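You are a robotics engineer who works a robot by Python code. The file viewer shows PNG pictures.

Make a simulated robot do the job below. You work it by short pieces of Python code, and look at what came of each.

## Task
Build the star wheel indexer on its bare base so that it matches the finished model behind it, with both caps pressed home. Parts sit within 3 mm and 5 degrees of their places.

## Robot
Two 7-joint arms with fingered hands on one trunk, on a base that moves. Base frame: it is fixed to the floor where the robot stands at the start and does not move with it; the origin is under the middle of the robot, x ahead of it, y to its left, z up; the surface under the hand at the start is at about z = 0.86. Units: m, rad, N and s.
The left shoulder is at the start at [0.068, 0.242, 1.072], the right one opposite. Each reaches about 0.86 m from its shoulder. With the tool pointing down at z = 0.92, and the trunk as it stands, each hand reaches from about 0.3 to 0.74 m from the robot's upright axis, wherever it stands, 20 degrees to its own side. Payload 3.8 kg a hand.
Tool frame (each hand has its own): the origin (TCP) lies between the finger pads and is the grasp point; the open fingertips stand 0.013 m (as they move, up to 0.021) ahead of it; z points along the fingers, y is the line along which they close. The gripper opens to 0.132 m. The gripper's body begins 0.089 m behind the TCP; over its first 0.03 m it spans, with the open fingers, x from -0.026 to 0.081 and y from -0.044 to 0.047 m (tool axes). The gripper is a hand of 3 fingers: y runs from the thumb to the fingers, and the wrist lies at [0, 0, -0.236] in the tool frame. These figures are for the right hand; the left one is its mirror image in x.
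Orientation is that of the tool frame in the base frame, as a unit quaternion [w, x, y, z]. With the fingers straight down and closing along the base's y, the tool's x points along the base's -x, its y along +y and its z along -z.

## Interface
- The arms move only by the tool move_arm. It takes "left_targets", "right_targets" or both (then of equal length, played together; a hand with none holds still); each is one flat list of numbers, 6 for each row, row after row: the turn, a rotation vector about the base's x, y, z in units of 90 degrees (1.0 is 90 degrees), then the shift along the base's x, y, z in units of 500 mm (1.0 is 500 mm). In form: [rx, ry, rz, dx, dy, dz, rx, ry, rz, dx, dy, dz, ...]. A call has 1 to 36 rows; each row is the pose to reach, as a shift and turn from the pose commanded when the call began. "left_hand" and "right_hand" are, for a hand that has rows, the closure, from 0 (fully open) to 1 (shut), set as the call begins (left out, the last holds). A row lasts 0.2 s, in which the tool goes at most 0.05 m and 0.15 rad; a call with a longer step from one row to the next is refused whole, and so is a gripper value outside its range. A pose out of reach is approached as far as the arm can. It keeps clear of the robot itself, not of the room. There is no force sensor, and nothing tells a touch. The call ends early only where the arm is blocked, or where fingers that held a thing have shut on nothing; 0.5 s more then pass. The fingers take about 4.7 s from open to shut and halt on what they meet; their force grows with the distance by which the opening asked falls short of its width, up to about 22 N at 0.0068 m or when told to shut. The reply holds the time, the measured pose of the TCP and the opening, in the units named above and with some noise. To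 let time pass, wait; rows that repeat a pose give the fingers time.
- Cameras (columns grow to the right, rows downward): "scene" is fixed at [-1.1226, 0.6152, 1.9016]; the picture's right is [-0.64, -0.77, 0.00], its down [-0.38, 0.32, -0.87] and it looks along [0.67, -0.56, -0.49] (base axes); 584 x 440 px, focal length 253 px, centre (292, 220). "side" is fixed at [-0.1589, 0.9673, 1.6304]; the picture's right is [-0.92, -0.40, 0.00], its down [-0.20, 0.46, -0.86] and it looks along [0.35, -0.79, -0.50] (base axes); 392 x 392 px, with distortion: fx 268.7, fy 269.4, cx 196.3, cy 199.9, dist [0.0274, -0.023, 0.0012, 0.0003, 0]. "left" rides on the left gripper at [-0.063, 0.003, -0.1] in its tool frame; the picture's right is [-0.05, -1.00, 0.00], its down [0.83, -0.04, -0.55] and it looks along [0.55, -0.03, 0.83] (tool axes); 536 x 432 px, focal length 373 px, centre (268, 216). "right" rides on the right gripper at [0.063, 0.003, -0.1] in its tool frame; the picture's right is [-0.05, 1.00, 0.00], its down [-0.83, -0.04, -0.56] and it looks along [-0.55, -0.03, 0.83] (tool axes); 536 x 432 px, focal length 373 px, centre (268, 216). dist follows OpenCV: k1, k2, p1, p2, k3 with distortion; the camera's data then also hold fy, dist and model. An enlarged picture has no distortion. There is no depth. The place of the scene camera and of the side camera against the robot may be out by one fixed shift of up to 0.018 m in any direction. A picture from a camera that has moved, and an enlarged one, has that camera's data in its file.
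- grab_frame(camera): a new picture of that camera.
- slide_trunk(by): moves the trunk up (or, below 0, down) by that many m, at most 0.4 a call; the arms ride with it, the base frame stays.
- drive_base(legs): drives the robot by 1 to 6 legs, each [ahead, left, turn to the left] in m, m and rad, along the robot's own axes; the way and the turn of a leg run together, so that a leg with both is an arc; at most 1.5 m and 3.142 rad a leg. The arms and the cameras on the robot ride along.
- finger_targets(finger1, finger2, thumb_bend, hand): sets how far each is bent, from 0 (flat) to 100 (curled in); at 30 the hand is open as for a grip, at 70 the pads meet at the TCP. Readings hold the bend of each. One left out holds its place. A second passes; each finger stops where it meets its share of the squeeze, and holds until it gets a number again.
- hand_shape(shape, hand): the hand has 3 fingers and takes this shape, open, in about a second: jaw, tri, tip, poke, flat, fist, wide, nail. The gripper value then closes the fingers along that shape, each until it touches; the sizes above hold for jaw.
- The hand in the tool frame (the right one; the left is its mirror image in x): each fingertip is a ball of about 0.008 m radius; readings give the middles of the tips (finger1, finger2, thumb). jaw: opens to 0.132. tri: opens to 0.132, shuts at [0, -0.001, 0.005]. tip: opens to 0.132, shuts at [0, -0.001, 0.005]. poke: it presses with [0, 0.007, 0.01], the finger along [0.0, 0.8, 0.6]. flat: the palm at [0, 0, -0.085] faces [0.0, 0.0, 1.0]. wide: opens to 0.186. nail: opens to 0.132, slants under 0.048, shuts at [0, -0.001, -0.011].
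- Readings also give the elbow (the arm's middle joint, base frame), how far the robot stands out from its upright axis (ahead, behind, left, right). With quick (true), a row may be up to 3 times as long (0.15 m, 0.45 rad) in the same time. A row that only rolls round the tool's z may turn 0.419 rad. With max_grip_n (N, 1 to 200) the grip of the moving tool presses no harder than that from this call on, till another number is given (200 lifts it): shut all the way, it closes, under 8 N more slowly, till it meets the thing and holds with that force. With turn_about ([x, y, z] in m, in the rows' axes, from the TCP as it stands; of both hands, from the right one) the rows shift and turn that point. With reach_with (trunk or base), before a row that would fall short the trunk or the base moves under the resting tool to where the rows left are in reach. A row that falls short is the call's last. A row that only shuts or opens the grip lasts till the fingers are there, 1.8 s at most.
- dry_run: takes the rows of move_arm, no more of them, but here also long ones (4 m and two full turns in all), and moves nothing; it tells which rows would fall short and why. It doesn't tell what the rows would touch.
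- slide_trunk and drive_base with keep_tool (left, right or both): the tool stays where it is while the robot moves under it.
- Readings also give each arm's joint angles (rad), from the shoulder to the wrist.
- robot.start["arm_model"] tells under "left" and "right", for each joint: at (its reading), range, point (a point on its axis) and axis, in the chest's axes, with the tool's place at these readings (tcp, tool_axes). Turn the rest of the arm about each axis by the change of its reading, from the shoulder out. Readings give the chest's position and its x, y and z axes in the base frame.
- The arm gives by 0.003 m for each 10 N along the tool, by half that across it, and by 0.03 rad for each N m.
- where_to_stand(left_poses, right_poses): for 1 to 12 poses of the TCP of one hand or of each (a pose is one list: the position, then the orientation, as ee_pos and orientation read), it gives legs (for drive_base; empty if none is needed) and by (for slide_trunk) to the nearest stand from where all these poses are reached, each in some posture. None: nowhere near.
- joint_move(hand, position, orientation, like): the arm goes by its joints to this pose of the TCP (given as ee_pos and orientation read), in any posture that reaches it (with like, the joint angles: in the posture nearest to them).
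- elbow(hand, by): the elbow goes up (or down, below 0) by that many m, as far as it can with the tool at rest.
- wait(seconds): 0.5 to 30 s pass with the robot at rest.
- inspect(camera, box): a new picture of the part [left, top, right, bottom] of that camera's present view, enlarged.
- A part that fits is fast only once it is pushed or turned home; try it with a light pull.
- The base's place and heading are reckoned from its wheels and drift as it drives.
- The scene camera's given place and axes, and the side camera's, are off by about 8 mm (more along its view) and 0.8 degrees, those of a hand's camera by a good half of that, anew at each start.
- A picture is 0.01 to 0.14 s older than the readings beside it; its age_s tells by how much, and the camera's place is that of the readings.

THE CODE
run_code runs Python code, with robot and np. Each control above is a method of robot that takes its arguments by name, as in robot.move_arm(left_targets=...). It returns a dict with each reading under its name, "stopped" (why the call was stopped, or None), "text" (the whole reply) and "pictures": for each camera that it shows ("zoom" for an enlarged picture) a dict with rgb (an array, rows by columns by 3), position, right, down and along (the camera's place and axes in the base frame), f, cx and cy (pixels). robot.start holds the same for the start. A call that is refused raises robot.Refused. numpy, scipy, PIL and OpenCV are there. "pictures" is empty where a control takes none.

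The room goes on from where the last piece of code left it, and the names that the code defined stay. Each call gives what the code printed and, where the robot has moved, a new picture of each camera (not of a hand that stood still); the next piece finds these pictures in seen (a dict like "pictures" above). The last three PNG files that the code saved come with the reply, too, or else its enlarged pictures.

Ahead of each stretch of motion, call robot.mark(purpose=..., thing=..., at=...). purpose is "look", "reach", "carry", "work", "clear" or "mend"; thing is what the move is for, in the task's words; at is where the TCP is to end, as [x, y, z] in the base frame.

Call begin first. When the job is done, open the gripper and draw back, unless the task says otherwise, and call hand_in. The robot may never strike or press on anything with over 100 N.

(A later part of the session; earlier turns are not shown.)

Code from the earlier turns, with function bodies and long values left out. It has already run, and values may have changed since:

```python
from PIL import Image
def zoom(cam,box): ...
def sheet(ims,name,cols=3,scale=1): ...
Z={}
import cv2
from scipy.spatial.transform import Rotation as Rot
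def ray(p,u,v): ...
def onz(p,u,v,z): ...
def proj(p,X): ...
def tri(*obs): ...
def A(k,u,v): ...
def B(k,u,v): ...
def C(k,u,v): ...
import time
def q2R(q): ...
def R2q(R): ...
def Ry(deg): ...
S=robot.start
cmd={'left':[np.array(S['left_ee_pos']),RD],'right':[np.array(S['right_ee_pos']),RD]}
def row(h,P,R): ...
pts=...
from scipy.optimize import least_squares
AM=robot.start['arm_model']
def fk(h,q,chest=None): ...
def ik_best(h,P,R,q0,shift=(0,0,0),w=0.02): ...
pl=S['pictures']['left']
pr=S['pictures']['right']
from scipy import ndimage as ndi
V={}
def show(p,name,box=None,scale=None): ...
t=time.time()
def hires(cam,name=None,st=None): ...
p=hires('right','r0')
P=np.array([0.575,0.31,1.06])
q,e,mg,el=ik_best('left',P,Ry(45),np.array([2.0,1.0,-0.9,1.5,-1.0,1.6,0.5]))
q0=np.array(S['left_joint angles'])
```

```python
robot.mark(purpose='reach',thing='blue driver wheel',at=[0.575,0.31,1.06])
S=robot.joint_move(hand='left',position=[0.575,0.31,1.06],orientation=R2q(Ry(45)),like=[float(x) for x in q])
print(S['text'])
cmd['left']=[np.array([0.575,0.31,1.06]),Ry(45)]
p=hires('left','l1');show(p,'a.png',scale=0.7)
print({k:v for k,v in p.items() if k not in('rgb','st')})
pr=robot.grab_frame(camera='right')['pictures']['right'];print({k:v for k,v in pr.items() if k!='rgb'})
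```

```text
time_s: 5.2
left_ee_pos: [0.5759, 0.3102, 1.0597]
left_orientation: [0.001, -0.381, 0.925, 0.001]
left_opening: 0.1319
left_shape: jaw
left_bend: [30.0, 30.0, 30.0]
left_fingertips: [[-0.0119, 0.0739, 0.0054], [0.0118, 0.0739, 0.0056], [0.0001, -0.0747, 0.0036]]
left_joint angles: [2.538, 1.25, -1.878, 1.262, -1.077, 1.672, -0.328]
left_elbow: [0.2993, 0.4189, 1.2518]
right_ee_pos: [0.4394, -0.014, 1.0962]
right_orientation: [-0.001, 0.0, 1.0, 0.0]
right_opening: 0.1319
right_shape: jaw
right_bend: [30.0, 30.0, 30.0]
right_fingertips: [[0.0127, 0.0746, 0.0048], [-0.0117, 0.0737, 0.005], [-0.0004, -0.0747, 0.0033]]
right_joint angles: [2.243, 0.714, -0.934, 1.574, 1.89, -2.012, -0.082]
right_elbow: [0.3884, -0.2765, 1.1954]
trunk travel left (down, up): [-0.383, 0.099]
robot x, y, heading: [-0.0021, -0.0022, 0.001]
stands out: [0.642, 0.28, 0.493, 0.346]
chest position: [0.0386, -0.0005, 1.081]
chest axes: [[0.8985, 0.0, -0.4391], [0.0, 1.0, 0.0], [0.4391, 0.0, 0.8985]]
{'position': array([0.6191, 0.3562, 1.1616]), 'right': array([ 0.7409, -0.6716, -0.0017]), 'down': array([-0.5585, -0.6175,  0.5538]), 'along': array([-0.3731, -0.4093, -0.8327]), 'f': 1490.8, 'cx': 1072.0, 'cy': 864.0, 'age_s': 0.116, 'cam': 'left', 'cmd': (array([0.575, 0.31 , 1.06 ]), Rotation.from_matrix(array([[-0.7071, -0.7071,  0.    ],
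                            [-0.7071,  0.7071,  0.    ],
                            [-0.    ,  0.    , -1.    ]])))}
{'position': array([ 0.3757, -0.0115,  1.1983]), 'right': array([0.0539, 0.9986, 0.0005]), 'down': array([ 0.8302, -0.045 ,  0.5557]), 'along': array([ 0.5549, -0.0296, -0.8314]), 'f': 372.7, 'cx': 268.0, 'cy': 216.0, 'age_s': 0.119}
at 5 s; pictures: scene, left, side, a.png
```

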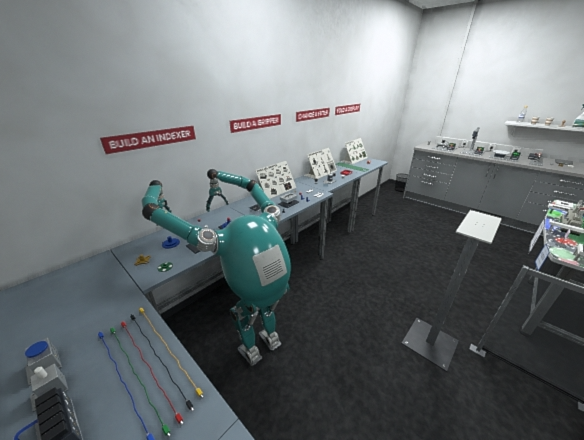

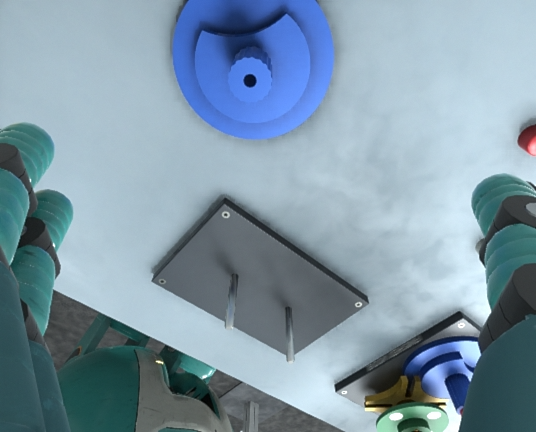

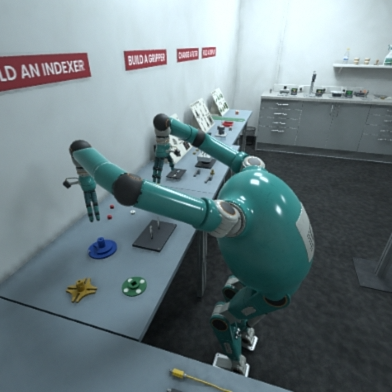

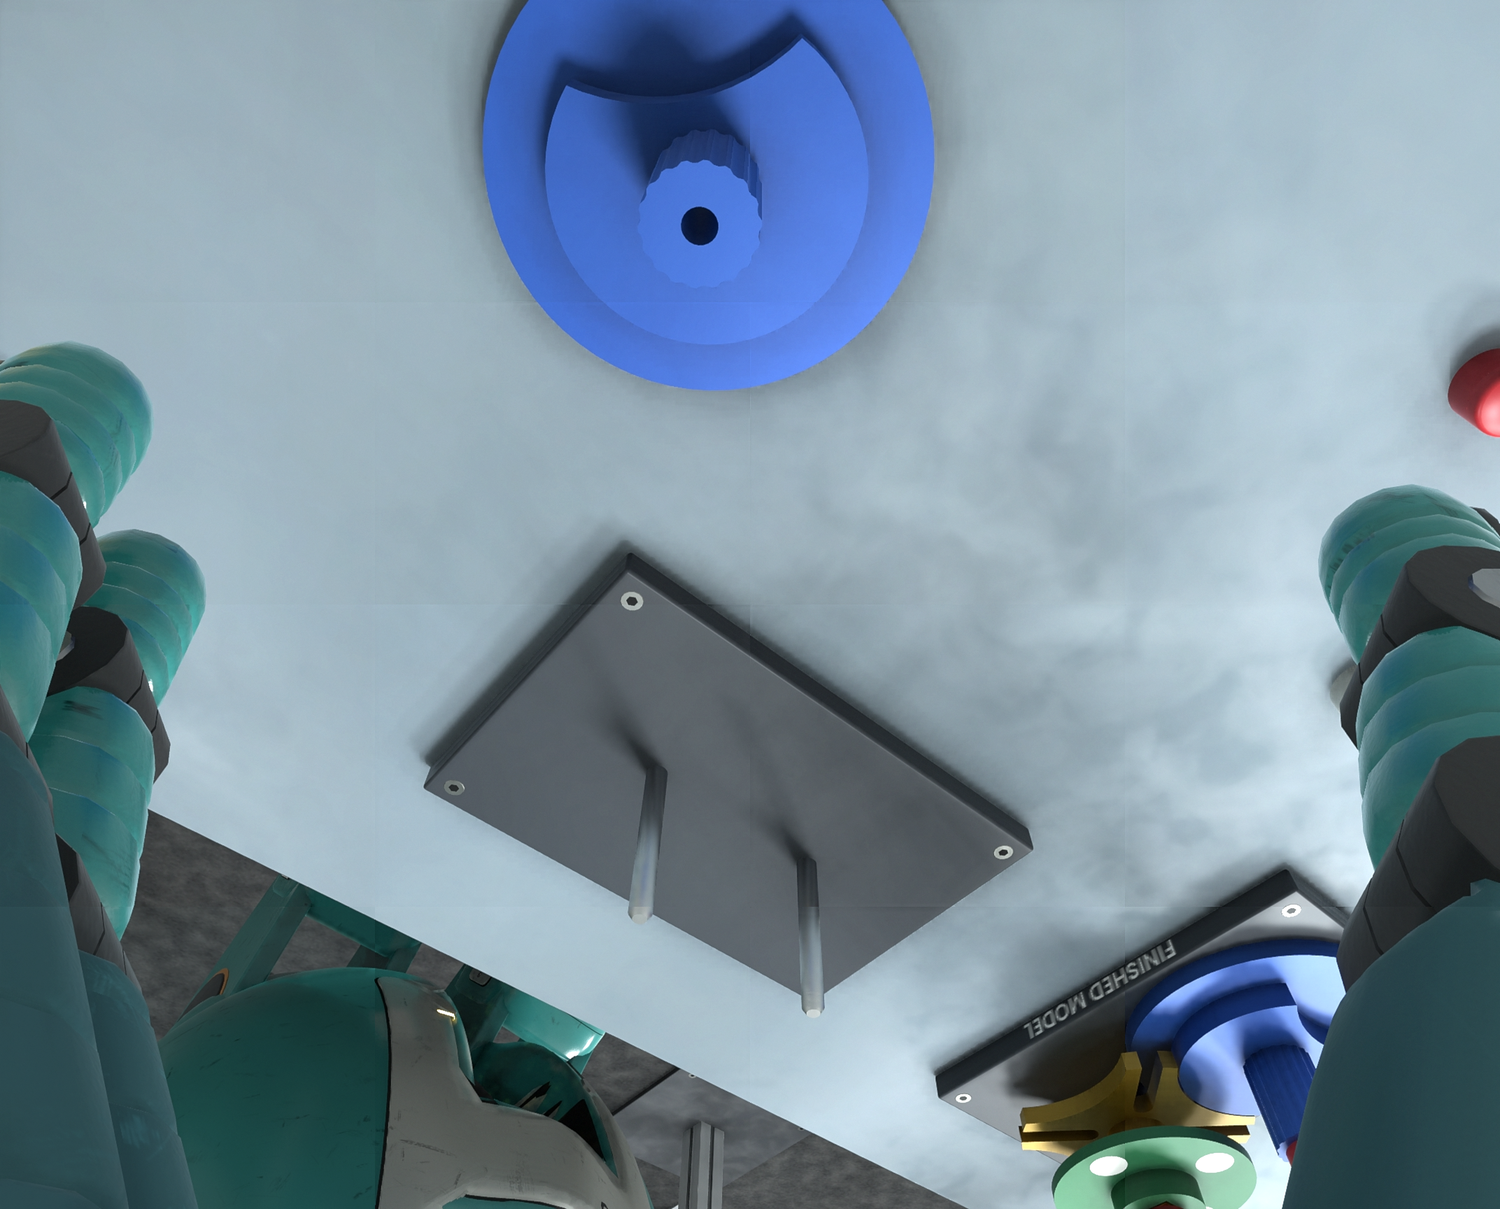

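```python
for nm,pp,st,h in (('l0',robot.start['pictures']['left'],robot.start,'left'),('l1',V['l1'],S,'left'),('r0',V['r0'],robot.start,'right'),('r1',pr,S,'right')):
    R_=q2R(st[h+'_orientation']).as_matrix()
    print(nm,R_.T@(pp['position']-st[h+'_ee_pos']),R_.T@pp['right'],R_.T@pp['down'],R_.T@pp['along'])
p=V['l1']
def L(u,v): return p,u/0.7,v/0.7
zb=0.872
F={}
for nm,uv in dict(sFL=(632,601),sNL=(454,788),sFR=(1003.5,852.5),b1=(656,772),b2=(806.5,863),m1=(1291,911),m2=(963,1098.5)).items():
    F[nm]=onz(*L(*uv),zb);print(nm,F[nm])
def height(o,base):
    c,d=ray(*o); s=((base[:2]-c[:2])@d[:2])/(d[:2]@d[:2]); return c+s*d
print(height(L(639,916),F['b1']),height(L(813,1013),F['b2']))
ax=(F['sFL']-F['sFR']);Ln=np.linalg.norm(ax);ax/=Ln;print(Ln,np.degrees(np.arctan2(ax[1],ax[0])),np.linalg.norm(F['sFL']-F['sNL']),np.linalg.norm(F['m1']-F['m2']))
print((F['sFL']-F['b1'])@ax,(F['b2']-F['sFR'])@ax,np.linalg.norm(F['b1']-F['b2']))
Z['s_base2']=zoom('side',[128,205,182,259]);Z['s_model']=zoom('side',[135,170,189,224])
sheet([Z['s_base2']['rgb'],Z['s_model']['rgb']],'a.png',scale=1.8)
sheet([zoom('left',[350,340,464,432])['rgb']],'b.png',scale=2)
```

```text
l0 [-0.0617  0.0031 -0.1008] [-0.0504 -0.9987 -0.0007] [ 0.8309 -0.0416 -0.5549] [ 0.5542 -0.0286  0.8319]
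l1 [-0.0633  0.0023 -0.1017] [-0.053  -0.9986  0.0008] [ 0.8299 -0.0444 -0.556 ] [ 0.5553 -0.0287  0.8312]
r0 [ 0.0638  0.0024 -0.102 ] [-0.0539  0.9986 -0.0007] [-0.829  -0.0451 -0.5575] [-0.5567 -0.0294  0.8302]
r1 [ 0.0639  0.0025 -0.102 ] [-0.0539  0.9986 -0.0006] [-0.8291 -0.045  -0.5574] [-0.5566 -0.0296  0.8303]
sFL [0.4612 0.2414 0.872 ]
sNL [0.3505 0.2274 0.872 ]
sFR [0.4846 0.0595 0.872 ]
b1 [0.4129 0.182  0.872 ]
b2 [0.4229 0.1072 0.872 ]
m1 [ 0.553  -0.0488  0.872 ]
m2 [ 0.3724 -0.0689  0.872 ]
[0.4127 0.1822 0.939 ] [0.4223 0.1076 0.94  ]
0.1833409738590198 97.33288502965361 0.11149772944505464 0.18168817343663465
0.05276555491677712 0.05515640522987205 0.07541978414200591
at 5 s; pictures: a.png, b.png
```

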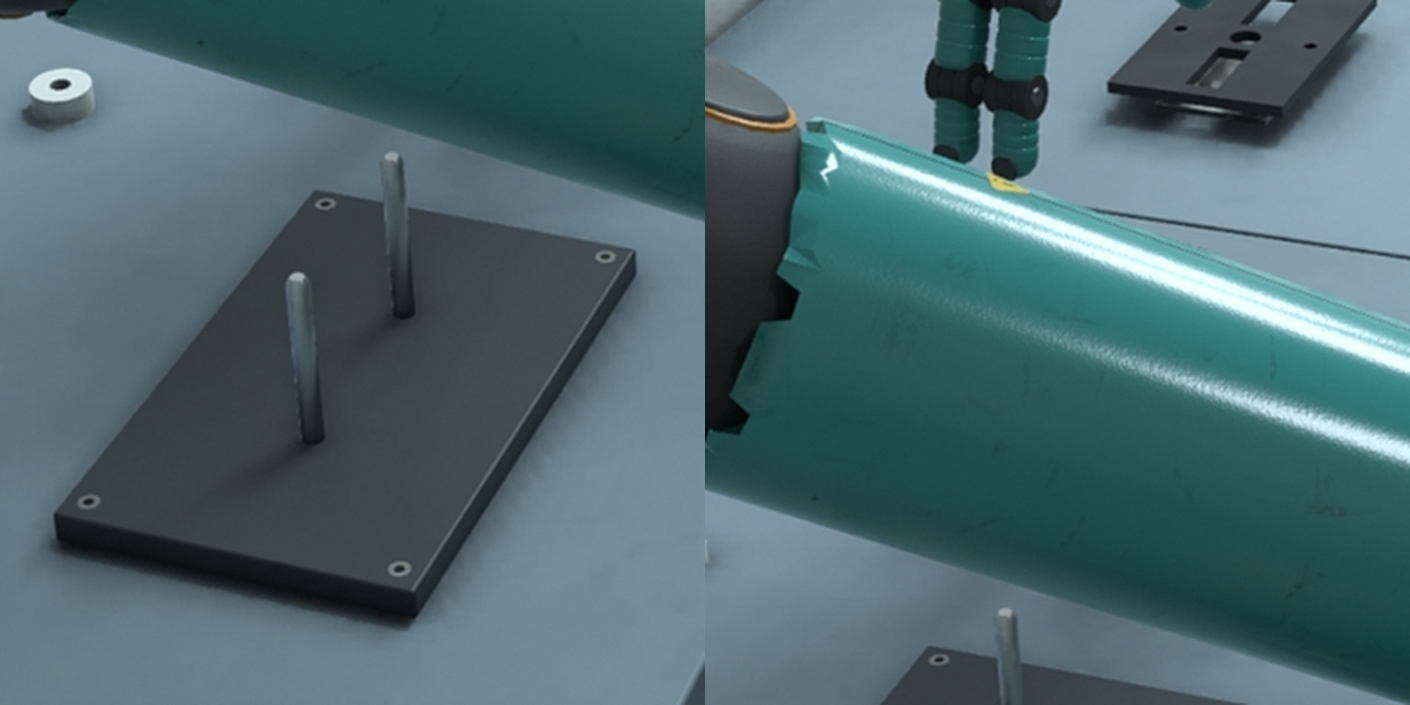

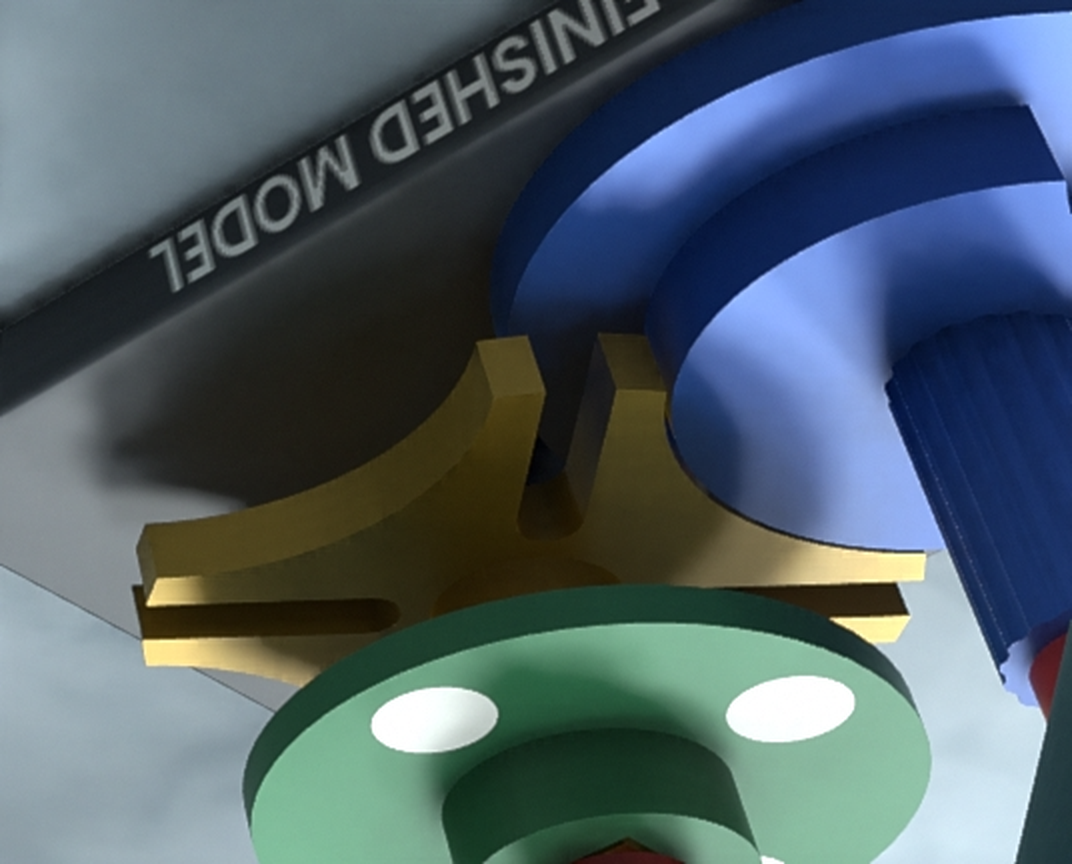

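```python
def prep(p):
    if 'sm' not in p: p['sm']=cv2.GaussianBlur(p['rgb'].astype(np.float32),(0,0),0.9)
    return p['sm']
def samp(p,uv):
    im=prep(p)
    return np.stack([ndi.map_coordinates(im[...,c],[uv[...,1]-0.5,uv[...,0]-0.5],order=1,mode='nearest') for c in range(3)],-1)
def edges(p,uv,nrm,srch,thr=2.0,w=None):
    s=np.arange(-srch-1,srch+1.01,0.5)
    val=samp(p,uv[:,None,:]+s[None,:,None]*nrm[:,None,:])
    g=val[:,2:]-val[:,:-2];s=s[1:-1]
    g=np.linalg.norm(g,axis=-1) if w is None else g@np.array(w,float)
    k=np.argmax(g[:,1:-1],1)+1;i=np.arange(len(k))
    a,b,c=g[i,k-1],g[i,k],g[i,k+1]
    off=s[k]+0.5*np.clip(0.5*(a-c)/np.minimum(a-2*b+c,-1e-6),-1,1)
    H,W=p['rgb'].shape[:2]
    e=uv+off[:,None]*nrm
    ok=(b>thr)&(b>=a)&(b>=c)&(e[:,0]>3)&(e[:,0]<W-3)&(e[:,1]>3)&(e[:,1]<H-3)
    return e,ok,b
def circ(c,r,th,Rm=np.eye(3)): return np.asarray(c)+r*np.stack([np.cos(th),np.sin(th),0*th],-1)@Rm.T
def onzv(p,uv,z):
    uv=np.asarray(uv,float)
    d=p['along']+np.outer((uv[:,0]-p['cx'])/p['f'],p['right'])+np.outer((uv[:,1]-p['cy'])/p['f'],p['down'])
    return p['position']+d*((z-p['position'][2])/d[:,2])[:,None]
DBG=[]
def fitc(p,uv,z,r,srch=(5,3,2),w=None,n=72,thr=2.0,arc=None,fixr=False,label=''):
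    c=onz(p,uv[0],uv[1],z)
    th=np.linspace(0,2*np.pi,n,endpoint=False) if arc is None else np.radians(np.linspace(arc[0],arc[1],n))
    for s in srch:
        u=proj(p,circ(c,r,th));t=proj(p,circ(c,r,th+1e-3))-u;o=proj(p,circ(c,r+1e-5,th))-u
        nr=np.stack([t[:,1],-t[:,0]],-1);nr/=np.linalg.norm(nr,axis=1)[:,None]
        k=(nr*o).sum(1);nr*=np.sign(k)[:,None];k=np.abs(k)/1e-5
        e,ok,b=edges(p,u,nr,s,thr,w)
        X=onzv(p,e[ok],z)[:,:2]
        f=lambda x:(np.linalg.norm(X-x[:2],axis=1)-(r if fixr else x[2]))*k[ok]
        sol=least_squares(f,[c[0],c[1],r],loss='soft_l1',f_scale=0.5,x_scale=1e-3)
        sol=least_squares(f,sol.x,loss='cauchy',f_scale=0.4,x_scale=1e-3)
        c=np.array([sol.x[0],sol.x[1],z]);r=r if fixr else sol.x[2]
    res=f(sol.x);inl=(np.abs(res)<0.8).sum()/n
    DBG.append((p,proj(p,circ(c,r,np.linspace(0,2*np.pi,48,endpoint=False))),label))
    return proj(p,c),c,r,inl
def dbg(name='a.png',size=300,cols=5):
    ims=[]
    for p,u,label in DBG:
        lo,hi=u.min(0),u.max(0);m=(lo+hi)/2;h=max(hi-lo)*0.65+5;k=size/(2*h)
        M=np.array([[k,0,-(m[0]-h-0.5)*k-0.5],[0,k,-(m[1]-h-0.5)*k-0.5]])
        im=cv2.warpAffine(p['rgb'].astype(np.uint8),M,(size,size),flags=cv2.INTER_LINEAR)
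        for x in (u-(m-h))*k-0.5: cv2.circle(im,(int(x[0]*16),int(x[1]*16)),12,(255,0,255),-1,cv2.LINE_AA,4)
        cv2.putText(im,label,(3,14),0,0.5,(255,255,0),1);ims.append(im)
    sheet(ims,name,cols=cols);DBG.clear()
OBS={}
def obs(view,feat,uv,z,r,**k):
    u,c,rr,inl=fitc(V[view],uv,z,r,label=view+' '+feat,**k)
    print(view,feat,u.round(1),c,'r %.2f'%(rr*1000),'inl %.2f'%inl);OBS[view,feat]=u
    return c,rr
BR=[-1,-1,-1]
for nm,uv in dict(sFL=(632,601),sNL=(454,788),sFR=(1003.5,852.5),m1=(1291,911),m2=(963,1098.5)).items():
    obs('l1',nm,np.array(uv)/0.7,0.872,0.004,w=BR)
for nm,uv in dict(sFR=(714,194),m1=(478.5,346),m3=(257,380)).items():
    obs('r0',nm,np.array(uv)*2,0.872,0.004,w=BR)
obs('r0','t2',(929*2,43*2),0.94,0.0022,w=BR)
obs('l1','t1',(639/.7,916/.7),0.94,0.0022,w=BR,srch=(3,2))
obs('l1','t2',(813/.7,1013/.7),0.94,0.0022,w=BR,srch=(3,2))
obs('r0','spacer',(638*2,461.5*2),0.872,0.012,w=BR)
obs('l1','drvtop',(699.5/.7,226/.7),0.912,0.0045,w=[1,1,1])
V['s1']=Z['s_base2'];V['s1']['cam']='side'
for nm,uv in dict(sFL=(88.5,501.5),sNL=(399.5,569),sFR=(325,204),sNR=(605,257)).items():
    obs('s1',nm,np.array(uv)/1.8,0.872,0.004,w=BR,srch=(2,1.5))
obs('r0','mdisc',(650,520),0.879,0.058,srch=(25,10,3),n=200,arc=(-110,120),w=[1,1,-2])
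obs('r0','mdial',(464,180),0.915,0.046,srch=(40,15,3),n=200,w=[1,-2,1])
dbg()
```

```text
l1 sFL [903.3 859.2] [0.4611 0.2412 0.872 ] r 3.70 inl 1.00
l1 sNL [ 649.3 1125.7] [0.3507 0.2272 0.872 ] r 3.84 inl 0.99
l1 sFR [1434.1 1218.4] [0.4846 0.0592 0.872 ] r 3.75 inl 1.00
l1 m1 [1845.7 1301.8] [ 0.5533 -0.0493  0.872 ] r 3.82 inl 1.00
l1 m2 [1376.8 1569.8] [ 0.3725 -0.0695  0.872 ] r 3.70 inl 1.00
r0 sFR [1429.4  387.9] [0.4736 0.061  0.872 ] r 3.82 inl 0.89
r0 m1 [957.  693.1] [ 0.5417 -0.0484  0.872 ] r 3.80 inl 0.97
r0 m3 [513.9 760.4] [ 0.5545 -0.1614  0.872 ] r 3.78 inl 0.97
r0 t2 [1858.6   87.9] [0.4106 0.1085 0.94  ] r 2.46 inl 0.69
l1 t1 [ 915.6 1306.5] [0.4146 0.183  0.94  ] r 2.44 inl 0.32
l1 t2 [1162.5 1448.6] [0.4222 0.107  0.94  ] r 2.38 inl 1.00
r0 spacer [1276.6  923.6] [0.6158 0.0311 0.872 ] r 12.27 inl 1.00
l1 drvtop [1000.   323.4] [0.5693 0.3192 0.912 ] r 4.31 inl 1.00
s1 sFL [ 49.2 279. ] [0.4588 0.2258 0.872 ] r 3.84 inl 1.00
s1 sNL [222.1 316.3] [0.3454 0.2138 0.872 ] r 3.80 inl 1.00
s1 sFR [180.8 113.4] [0.4788 0.0422 0.872 ] r 3.95 inl 1.00
s1 sNR [336.5 142.7] [0.3653 0.0303 0.872 ] r 3.87 inl 1.00
r0 mdisc [654.5 533.3] [ 0.4946 -0.1115  0.879 ] r 60.20 inl 0.96
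r0 mdial [461.7 202. ] [ 0.4189 -0.1213  0.915 ] r 45.19 inl 0.73
at 5 s; pictures: a.png
```

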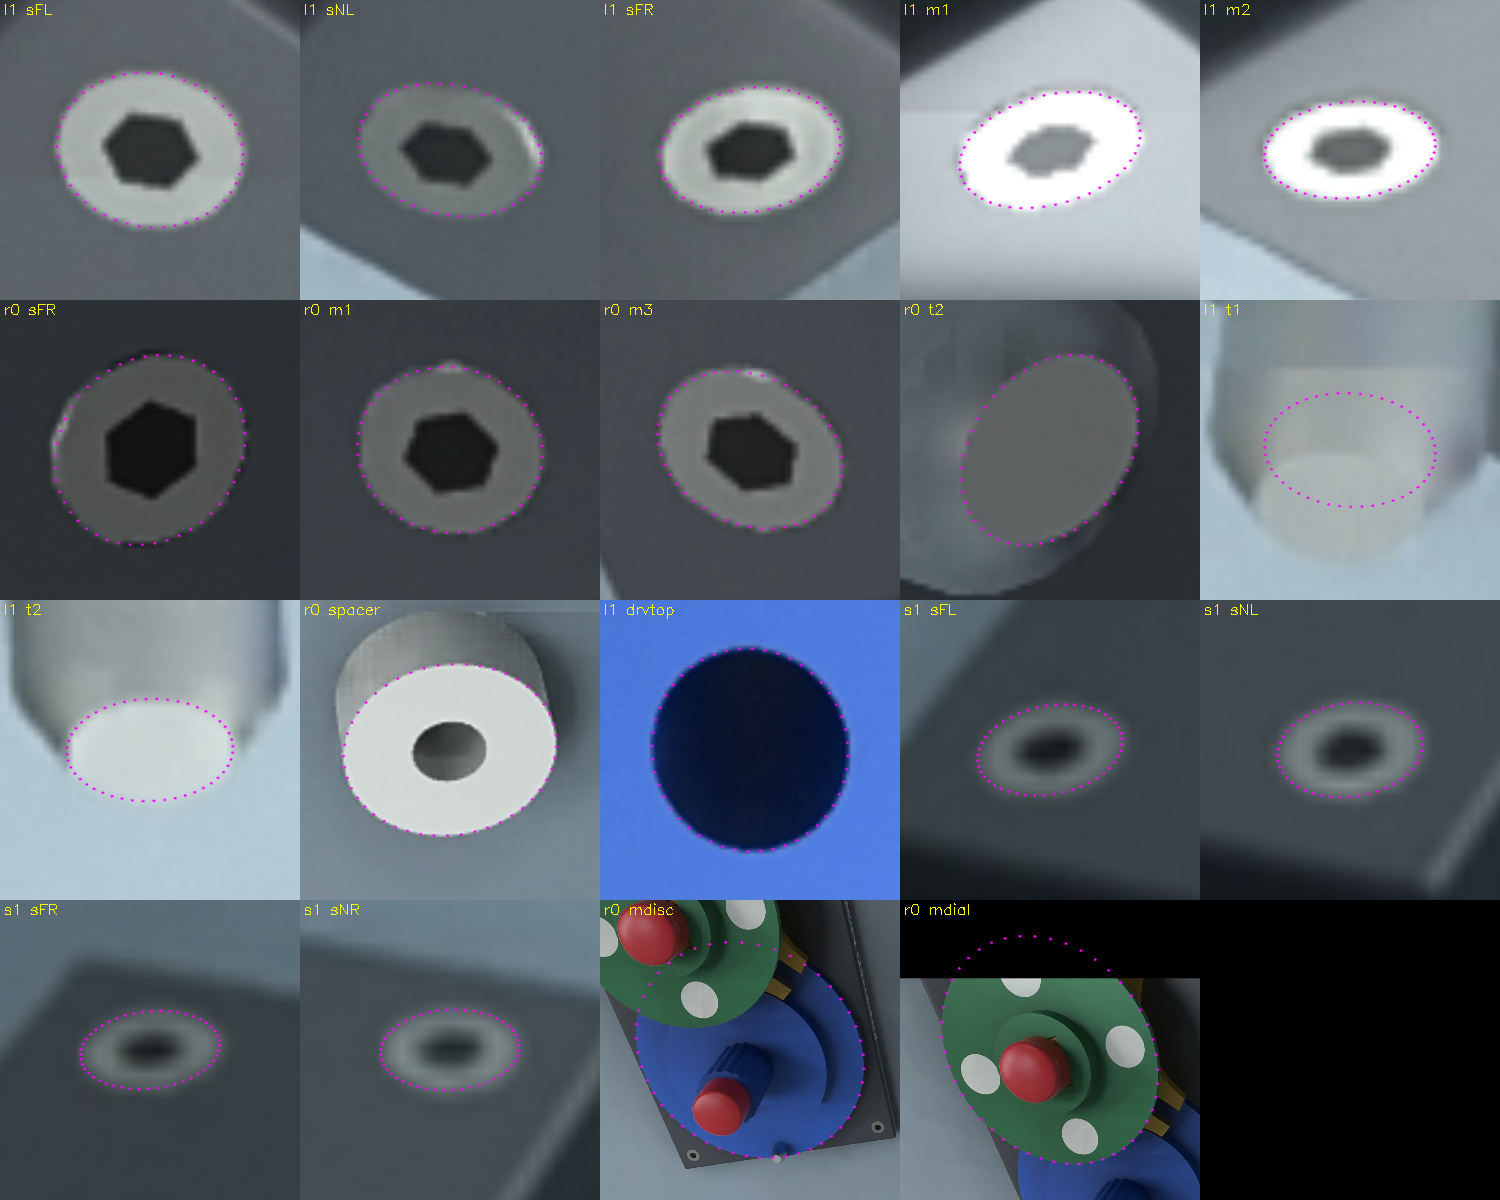

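```python
obs('l1','t1',(914.5,1312),0.94,0.0024,srch=(2,1.5),thr=0.8,fixr=True)
obs('s1','t1',(297/1.8,276/1.8),0.94,0.0024,srch=(1.5,1.5),w=BR,fixr=True)
obs('s1','t2',(392/1.8,156/1.8),0.94,0.0024,srch=(1.5,1.5),w=BR,fixr=True)
def camadj(p,x):
    Rm=Rot.from_rotvec(x[3:6]).as_matrix();q=dict(p)
    q['position']=p['position']+x[:3]
    for k in('right','down','along'): q[k]=Rm@p[k]
    return q
def basepts(b,Ln=0.184,Wd=0.114,Cc=0.076,h1=0.068,h2=0.068,off=0):
    c=np.array(b[:3]);u=np.array([np.cos(b[3]),np.sin(b[3]),0]);v=np.array([u[1],-u[0],0]);z=np.array([0,0,1.])
    return dict(sFL=c+u*Ln/2+v*Wd/2,sNL=c+u*Ln/2-v*Wd/2,sFR=c-u*Ln/2+v*Wd/2,sNR=c-u*Ln/2-v*Wd/2,t1=c+u*(Cc/2+off)+z*h1,t2=c-u*(Cc/2-off)+z*h2)
def f(x):
    B_=basepts([0.414,0.146,0.872,np.radians(96.5)],0.184,*x[18:23]);r=[]
    for i,v in enumerate(('l1','s1','r0')):
        p=camadj(V[v],x[6*i:6*i+6])
        for k in B_:
            if (v,k) in OBS: r+=list((proj(p,B_[k])-OBS[v,k])/0.2)
        r+=list(x[6*i:6*i+3]/0.01)+list(x[6*i+3:6*i+6]/0.01)
    return np.array(r)
s=least_squares(f,np.r_[np.zeros(18),0.114,0.076,0.068,0.068,0],x_scale=1e-3)
print(s.x[:18].reshape(3,6),s.x[18:]*1000,np.sqrt(np.diag(np.linalg.inv(s.jac.T@s.jac)))[18:]*1000,s.fun.round(1))
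dbg()
# model: project the two axes into r0
im=V['r0']['rgb'].copy()
cd=np.array([0.4946,-0.1115]);u=np.array([0.9936,0.1125]);cs=cd-0.0757*u
for c in (cd,cs):
    for z,col in ((0.942,(255,255,0)),(0.947,(0,255,255))):
        for x in proj(V['r0'],circ([*c,z],0.0105,np.linspace(0,6.28,60))): cv2.circle(im,(int(x[0]),int(x[1])),1,col,-1)
show(im,'b.png',box=[250,80,850,800],scale=1.5)
```

```text
l1 t1 [ 913.8 1313.7] [0.4126 0.1815 0.94  ] r 2.40 inl 0.86
s1 t1 [165. 154.] [0.4077 0.166  0.94  ] r 2.40 inl 0.97
s1 t2 [217.5  87.1] [0.4158 0.0904 0.94  ] r 2.40 inl 0.93
[[ 0.0057  0.0002 -0.0004  0.0015  0.0139 -0.0167]
 [ 0.0005  0.0118 -0.0006  0.0004  0.0023  0.0058]
 [ 0.0078  0.0006 -0.0032  0.0005 -0.0007 -0.0011]] [113.5108  75.9576  67.5862  67.5005  -0.2573] [0.3294 0.1257 0.1075 0.1237 0.2787] [ 0.2 -0.  -0.2  0.2  0.1  0.1 -0.   0.  -0.1 -0.2  0.6  0.  -0.   0.1  1.4 -1.7  0.1  0.3 -0.2  0.1  0.2  0.2 -0.4 -0.   0.   0.1  0.3 -0.6  0.1  1.2 -0.1
  0.   0.2  0.6  0.  -0.  -0.   0.   0.8  0.1 -0.3  0.  -0.1 -0.1]
at 5 s; pictures: a.png, b.png
```

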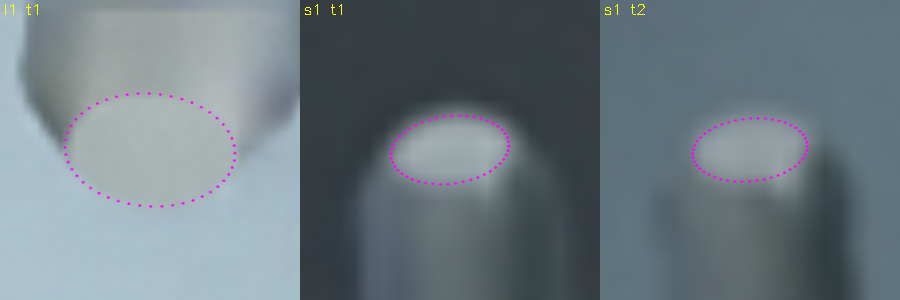

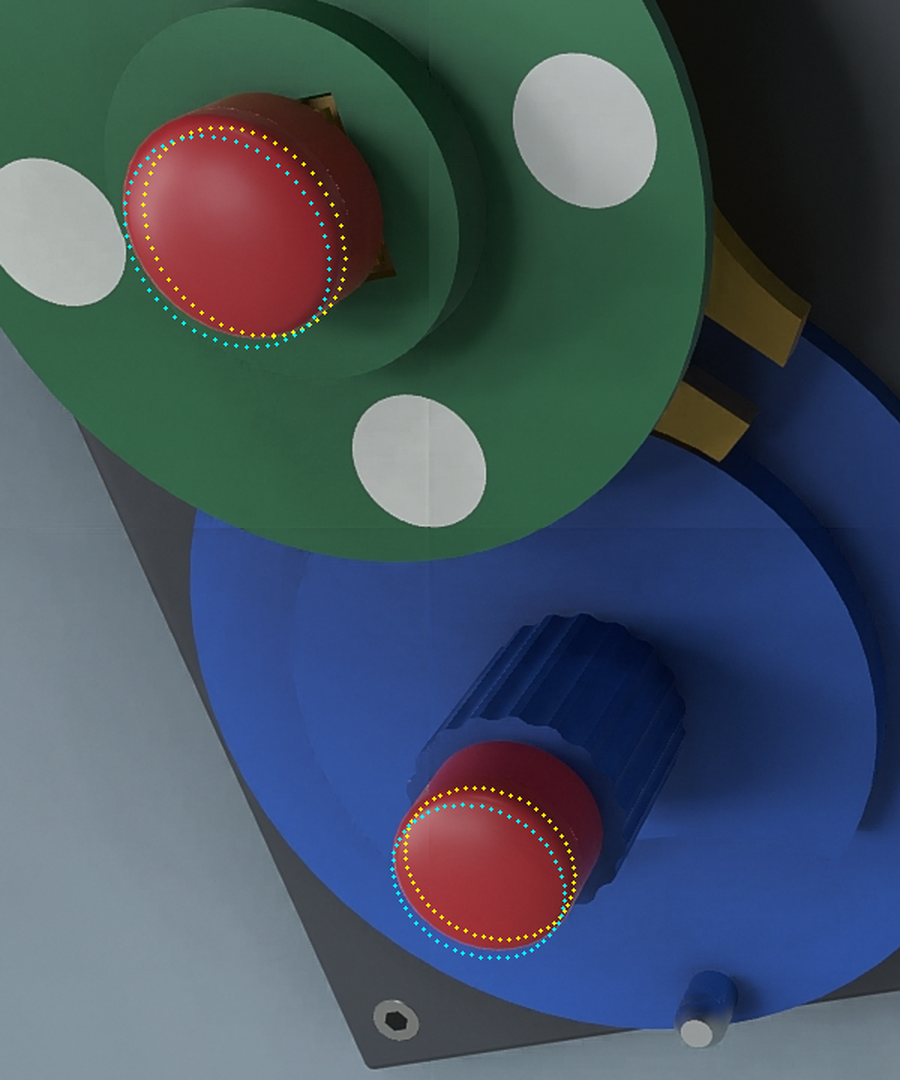

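```python
def nomcam(h):
    s=1 if h=='right' else -1
    rt=np.array([-0.0525,s*0.9986,0]);al=np.array([-s*0.555,-0.0292,0.8313]);rt/=np.linalg.norm(rt);al-=rt*(al@rt);al/=np.linalg.norm(al)
    return dict(position=np.array([s*0.063,0.003,-0.101]),right=rt,down=np.cross(al,rt),along=al,f=1490.8,cx=1072.,cy=864.)
ims=[]
for v,h in(('r0','right'),('l1','left')):
    nc=nomcam(h);print(nc['down'])
    im=V[v]['rgb'].copy()
    for t in V[v]['st'][h+'_fingertips']:
        t=np.array(t);d=t-nc['position'];D=np.linalg.norm(d);d/=D
        a=np.cross(d,[0,0,1.]);a/=np.linalg.norm(a);b=np.cross(d,a)
        for x in proj(nc,circ(t,0.008,np.linspace(0,6.28,40),np.c_[a,b,d])): cv2.circle(im,(int(x[0]),int(x[1])),2,(255,255,0),-1)
        u=proj(nc,t);print(u)
        ims.append(np.asarray(Image.fromarray(im).crop([int(u[0])-170,int(u[1])-170,int(u[0])+170,int(u[1])+170])))
sheet(ims,'a.png',scale=1.4)
sheet([zoom('side',[60,160,126,226])['rgb'],zoom('scene',[195,175,245,213])['rgb']],'b.png',scale=1.4)
```

```text
[-0.8302 -0.0436 -0.5558]
[2043.4235  599.7413]
[1943.26    864.1807]
[180.3219 840.6619]
[ 0.8302 -0.0436 -0.5558]
[117.2675 606.6527]
[202.0852 861.1629]
[1963.2722  835.6885]
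at 5 s; pictures: a.png, b.png
```

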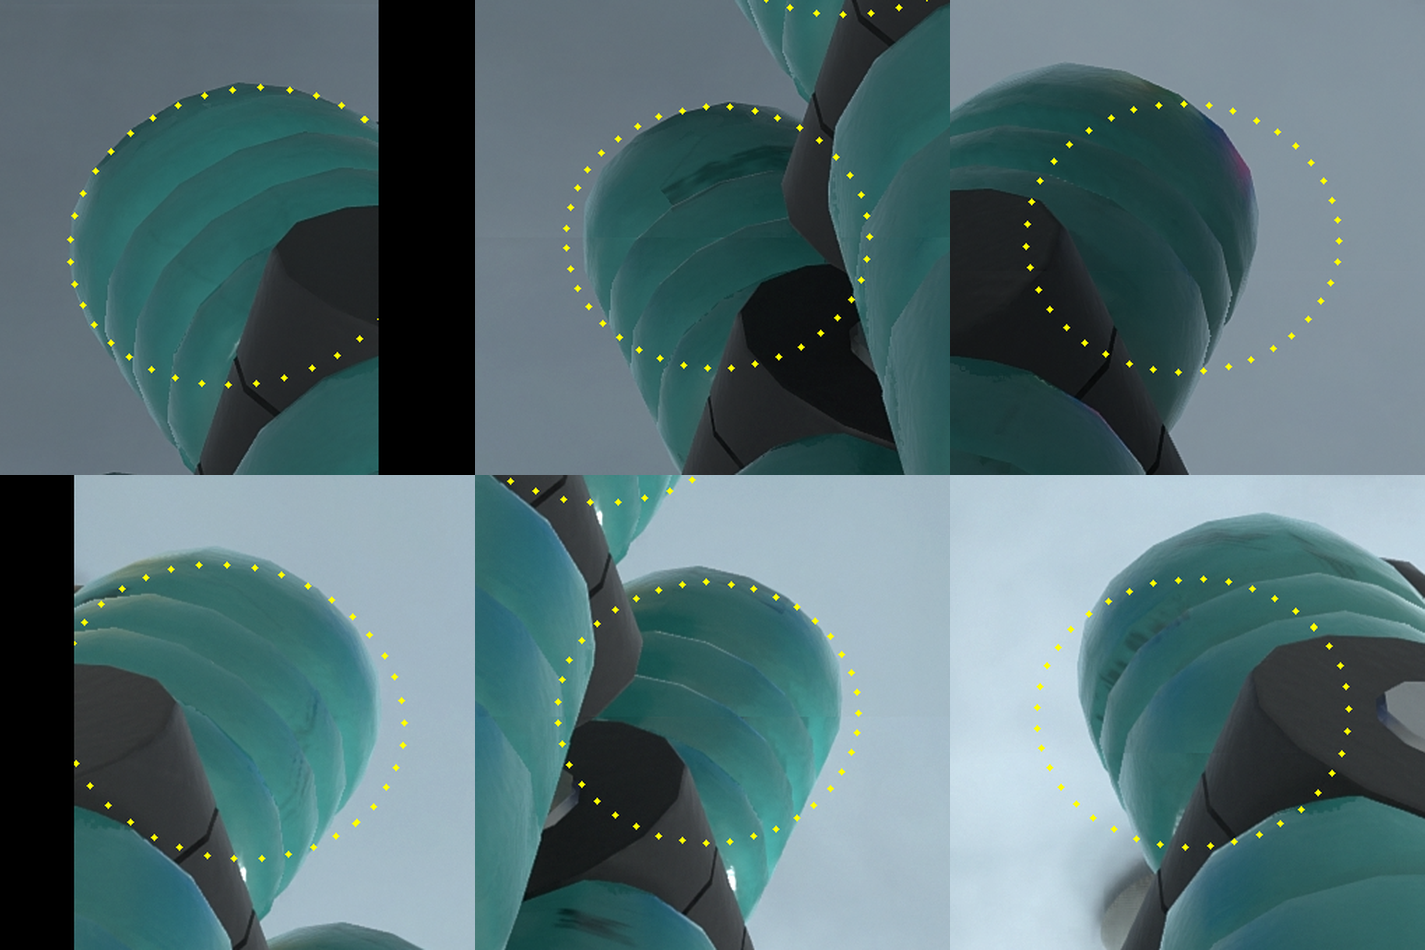

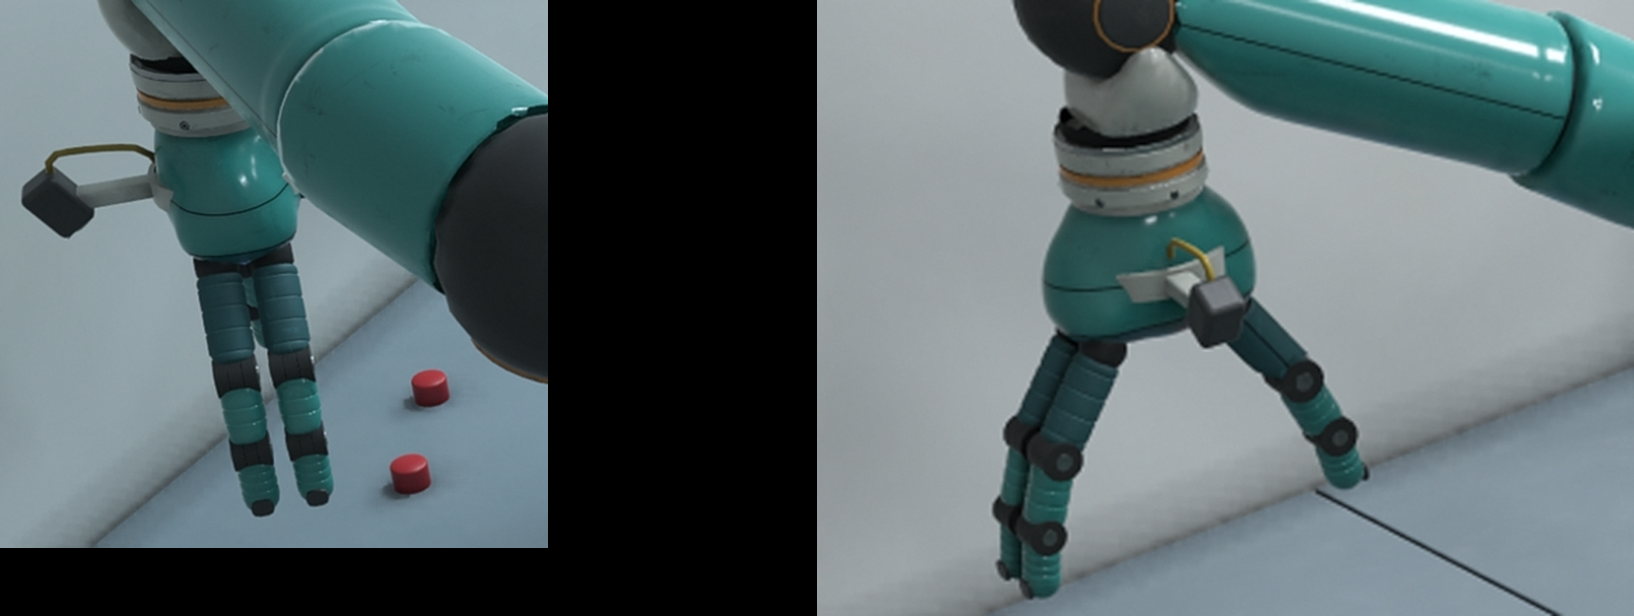

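```python
p=V['r0']
u,c,r,i=fitc(p,OBS['r0','spacer'],0.872,0.01227,w=BR,label='top')
print(c,r)
u2,c2,r2,i=fitc(p,proj(p,c-[0,0,0.010]),0.862,r,arc=(110,265),fixr=True,srch=(4,2),label='bot');print(c2,i,height((p,*u2),c))
u2,c2,r2,i=fitc(p,u,0.872,0.0043,w=[1,1,1],label='hole');print(c2,r2)
dbg()
def path(h,way,vmax=0.035,wmax=0.11,ease=True):
    # way: list of (P,R); smooth, evenly timed rows through the way points
    Ps=[cmd[h][0]]+[np.array(w[0],float) for w in way];Rs=[cmd[h][1]]+[w[1] for w in way]
    Ls=np.array([max(np.linalg.norm(Ps[i+1]-Ps[i])/vmax,(Rs[i+1]*Rs[i].inv()).magnitude()/wmax,1e-6) for i in range(len(way))])
    T=np.r_[0,np.cumsum(Ls)];n=max(1,int(np.ceil(T[-1])))
    wts=np.ones(n)
    if ease and n>=2: wts=np.r_[0.5,np.ones(n-1),0.55,0.2]
    ts=np.cumsum(wts)/wts.sum()*T[-1];out=[]
    for t in ts:
        i=min(np.searchsorted(T,t-1e-9)-1,len(way)-1);i=max(i,0);s=(t-T[i])/Ls[i]
        out.append((Ps[i]+s*(Ps[i+1]-Ps[i]),Rot.from_rotvec(s*(Rs[i+1]*Rs[i].inv()).as_rotvec())*Rs[i]))
    return out
def rows(h,pp): return [float(x) for P,R in pp for x in row(h,P,R)]
LOG=[]
def rep(h):
    Rm=q2R(S[h+'_orientation'])
    print(h,'t',S['time_s'],'stopped',S['stopped'],'cmd',cmd[h][0],'err mm',((np.array(S[h+'_ee_pos'])-cmd[h][0])*1000).round(1),'rot mrad',((Rm*cmd[h][1].inv()).as_rotvec()*1000).round(1),'open',S[h+'_opening'])
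    print('  tips',S[h+'_fingertips'],'bend',S[h+'_bend'],'q',S[h+'_joint angles'],'chest',S['chest position'])
def go(h,way,hand=None,vmax=0.035,wmax=0.11,ease=True,**k):
    global S
    pp=path(h,way,vmax,wmax,ease);a={h+'_targets':rows(h,pp)}
    d=robot.dry_run(**a)['text']
    if not d.startswith('every row'): raise RuntimeError(d)
    if hand is not None: a[h+'_hand']=hand
    S=robot.move_arm(**a,**k)
    cmd[h]=[pp[-1][0].copy(),pp[-1][1]];LOG.append((h,cmd[h],{k:v for k,v in S.items() if k!='pictures'}))
    rep(h)
    if S['stopped']: print(S['text'])
def dry(h,way):
    print(robot.dry_run(**{h+'_targets':rows(h,way)})['text'].split('\n')[0])
dry('right',[([0.60,0.025,0.97],Ry(20)),([0.62,0.031,0.88],Ry(30)),([0.62,0.031,0.93],Ry(30)),([0.55,0.06,0.98],Ry(45)),([0.415,0.108,0.97],Ry(70)),([0.415,0.108,0.89],Ry(70)),([0.415,0.108,1.0],Ry(70)),([0.40,-0.06,1.04],Rot.from_euler('x',20,degrees=True)*Ry(90))])
```

```text
[0.6158 0.0311 0.872 ] 0.01226671586902225
[0.615 0.031 0.862] 0.875 [0.6158 0.0312 0.861 ]
[0.6158 0.0311 0.872 ] 0.004234424913248148
every row is in reach
at 5 s; pictures: scene, side, a.png
```

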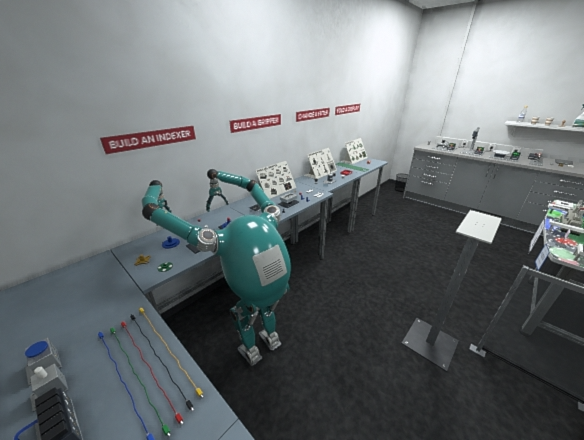

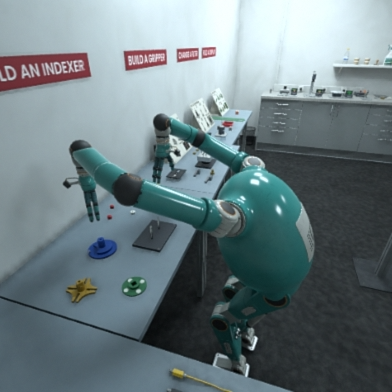

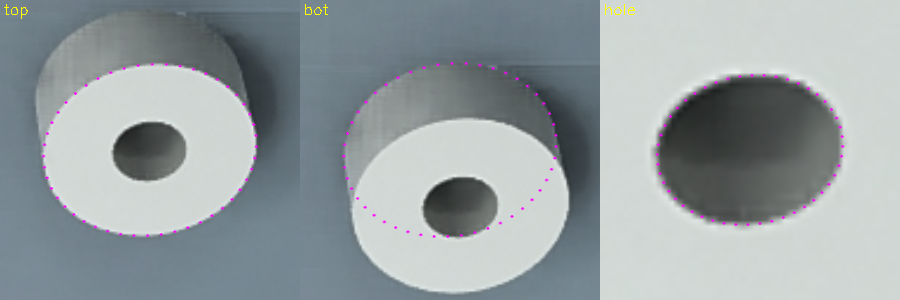

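```python
robot.mark(purpose='reach',thing='white spacer',at=[0.613,0.031,0.89])
go('right',[([0.525,0.008,1.03],Ry(12))],hand=0.68)
hires('right','r1')
go('right',[([0.608,0.030,0.945],Ry(30))])
hires('right','r2')
sheet([V['r1']['rgb'],V['r2']['rgb']],'a.png',scale=0.4)
```

```text
right t 6.9 stopped None cmd [0.525 0.008 1.03 ] err mm [ 1.3 -0.5  0.6] rot mrad [-2.4  3.8  1. ] open 0.0526
  tips [[0.0122, 0.0308, 0.0067], [-0.0117, 0.0307, 0.0067], [0.0007, -0.0387, 0.0036]] bend [56.0, 56.0, 52.0] q [2.281, 0.646, -1.262, 1.29, 1.845, -1.775, -0.592] chest [0.0394, -0.0, 1.0825]
right t 8.7 stopped None cmd [0.608 0.03  0.945] err mm [-0.3  0.8  1.7] rot mrad [-4.4  0.9 -3.6] open 0.0404
  tips [[0.0118, 0.029, 0.0066], [-0.012, 0.029, 0.0061], [0.0003, -0.0303, 0.0053]] bend [57.0, 57.0, 58.0] q [2.178, 0.403, -1.309, 0.82, 1.682, -1.686, -1.194] chest [0.0394, -0.0, 1.0825]
at 9 s; pictures: scene, right, side, a.png
```

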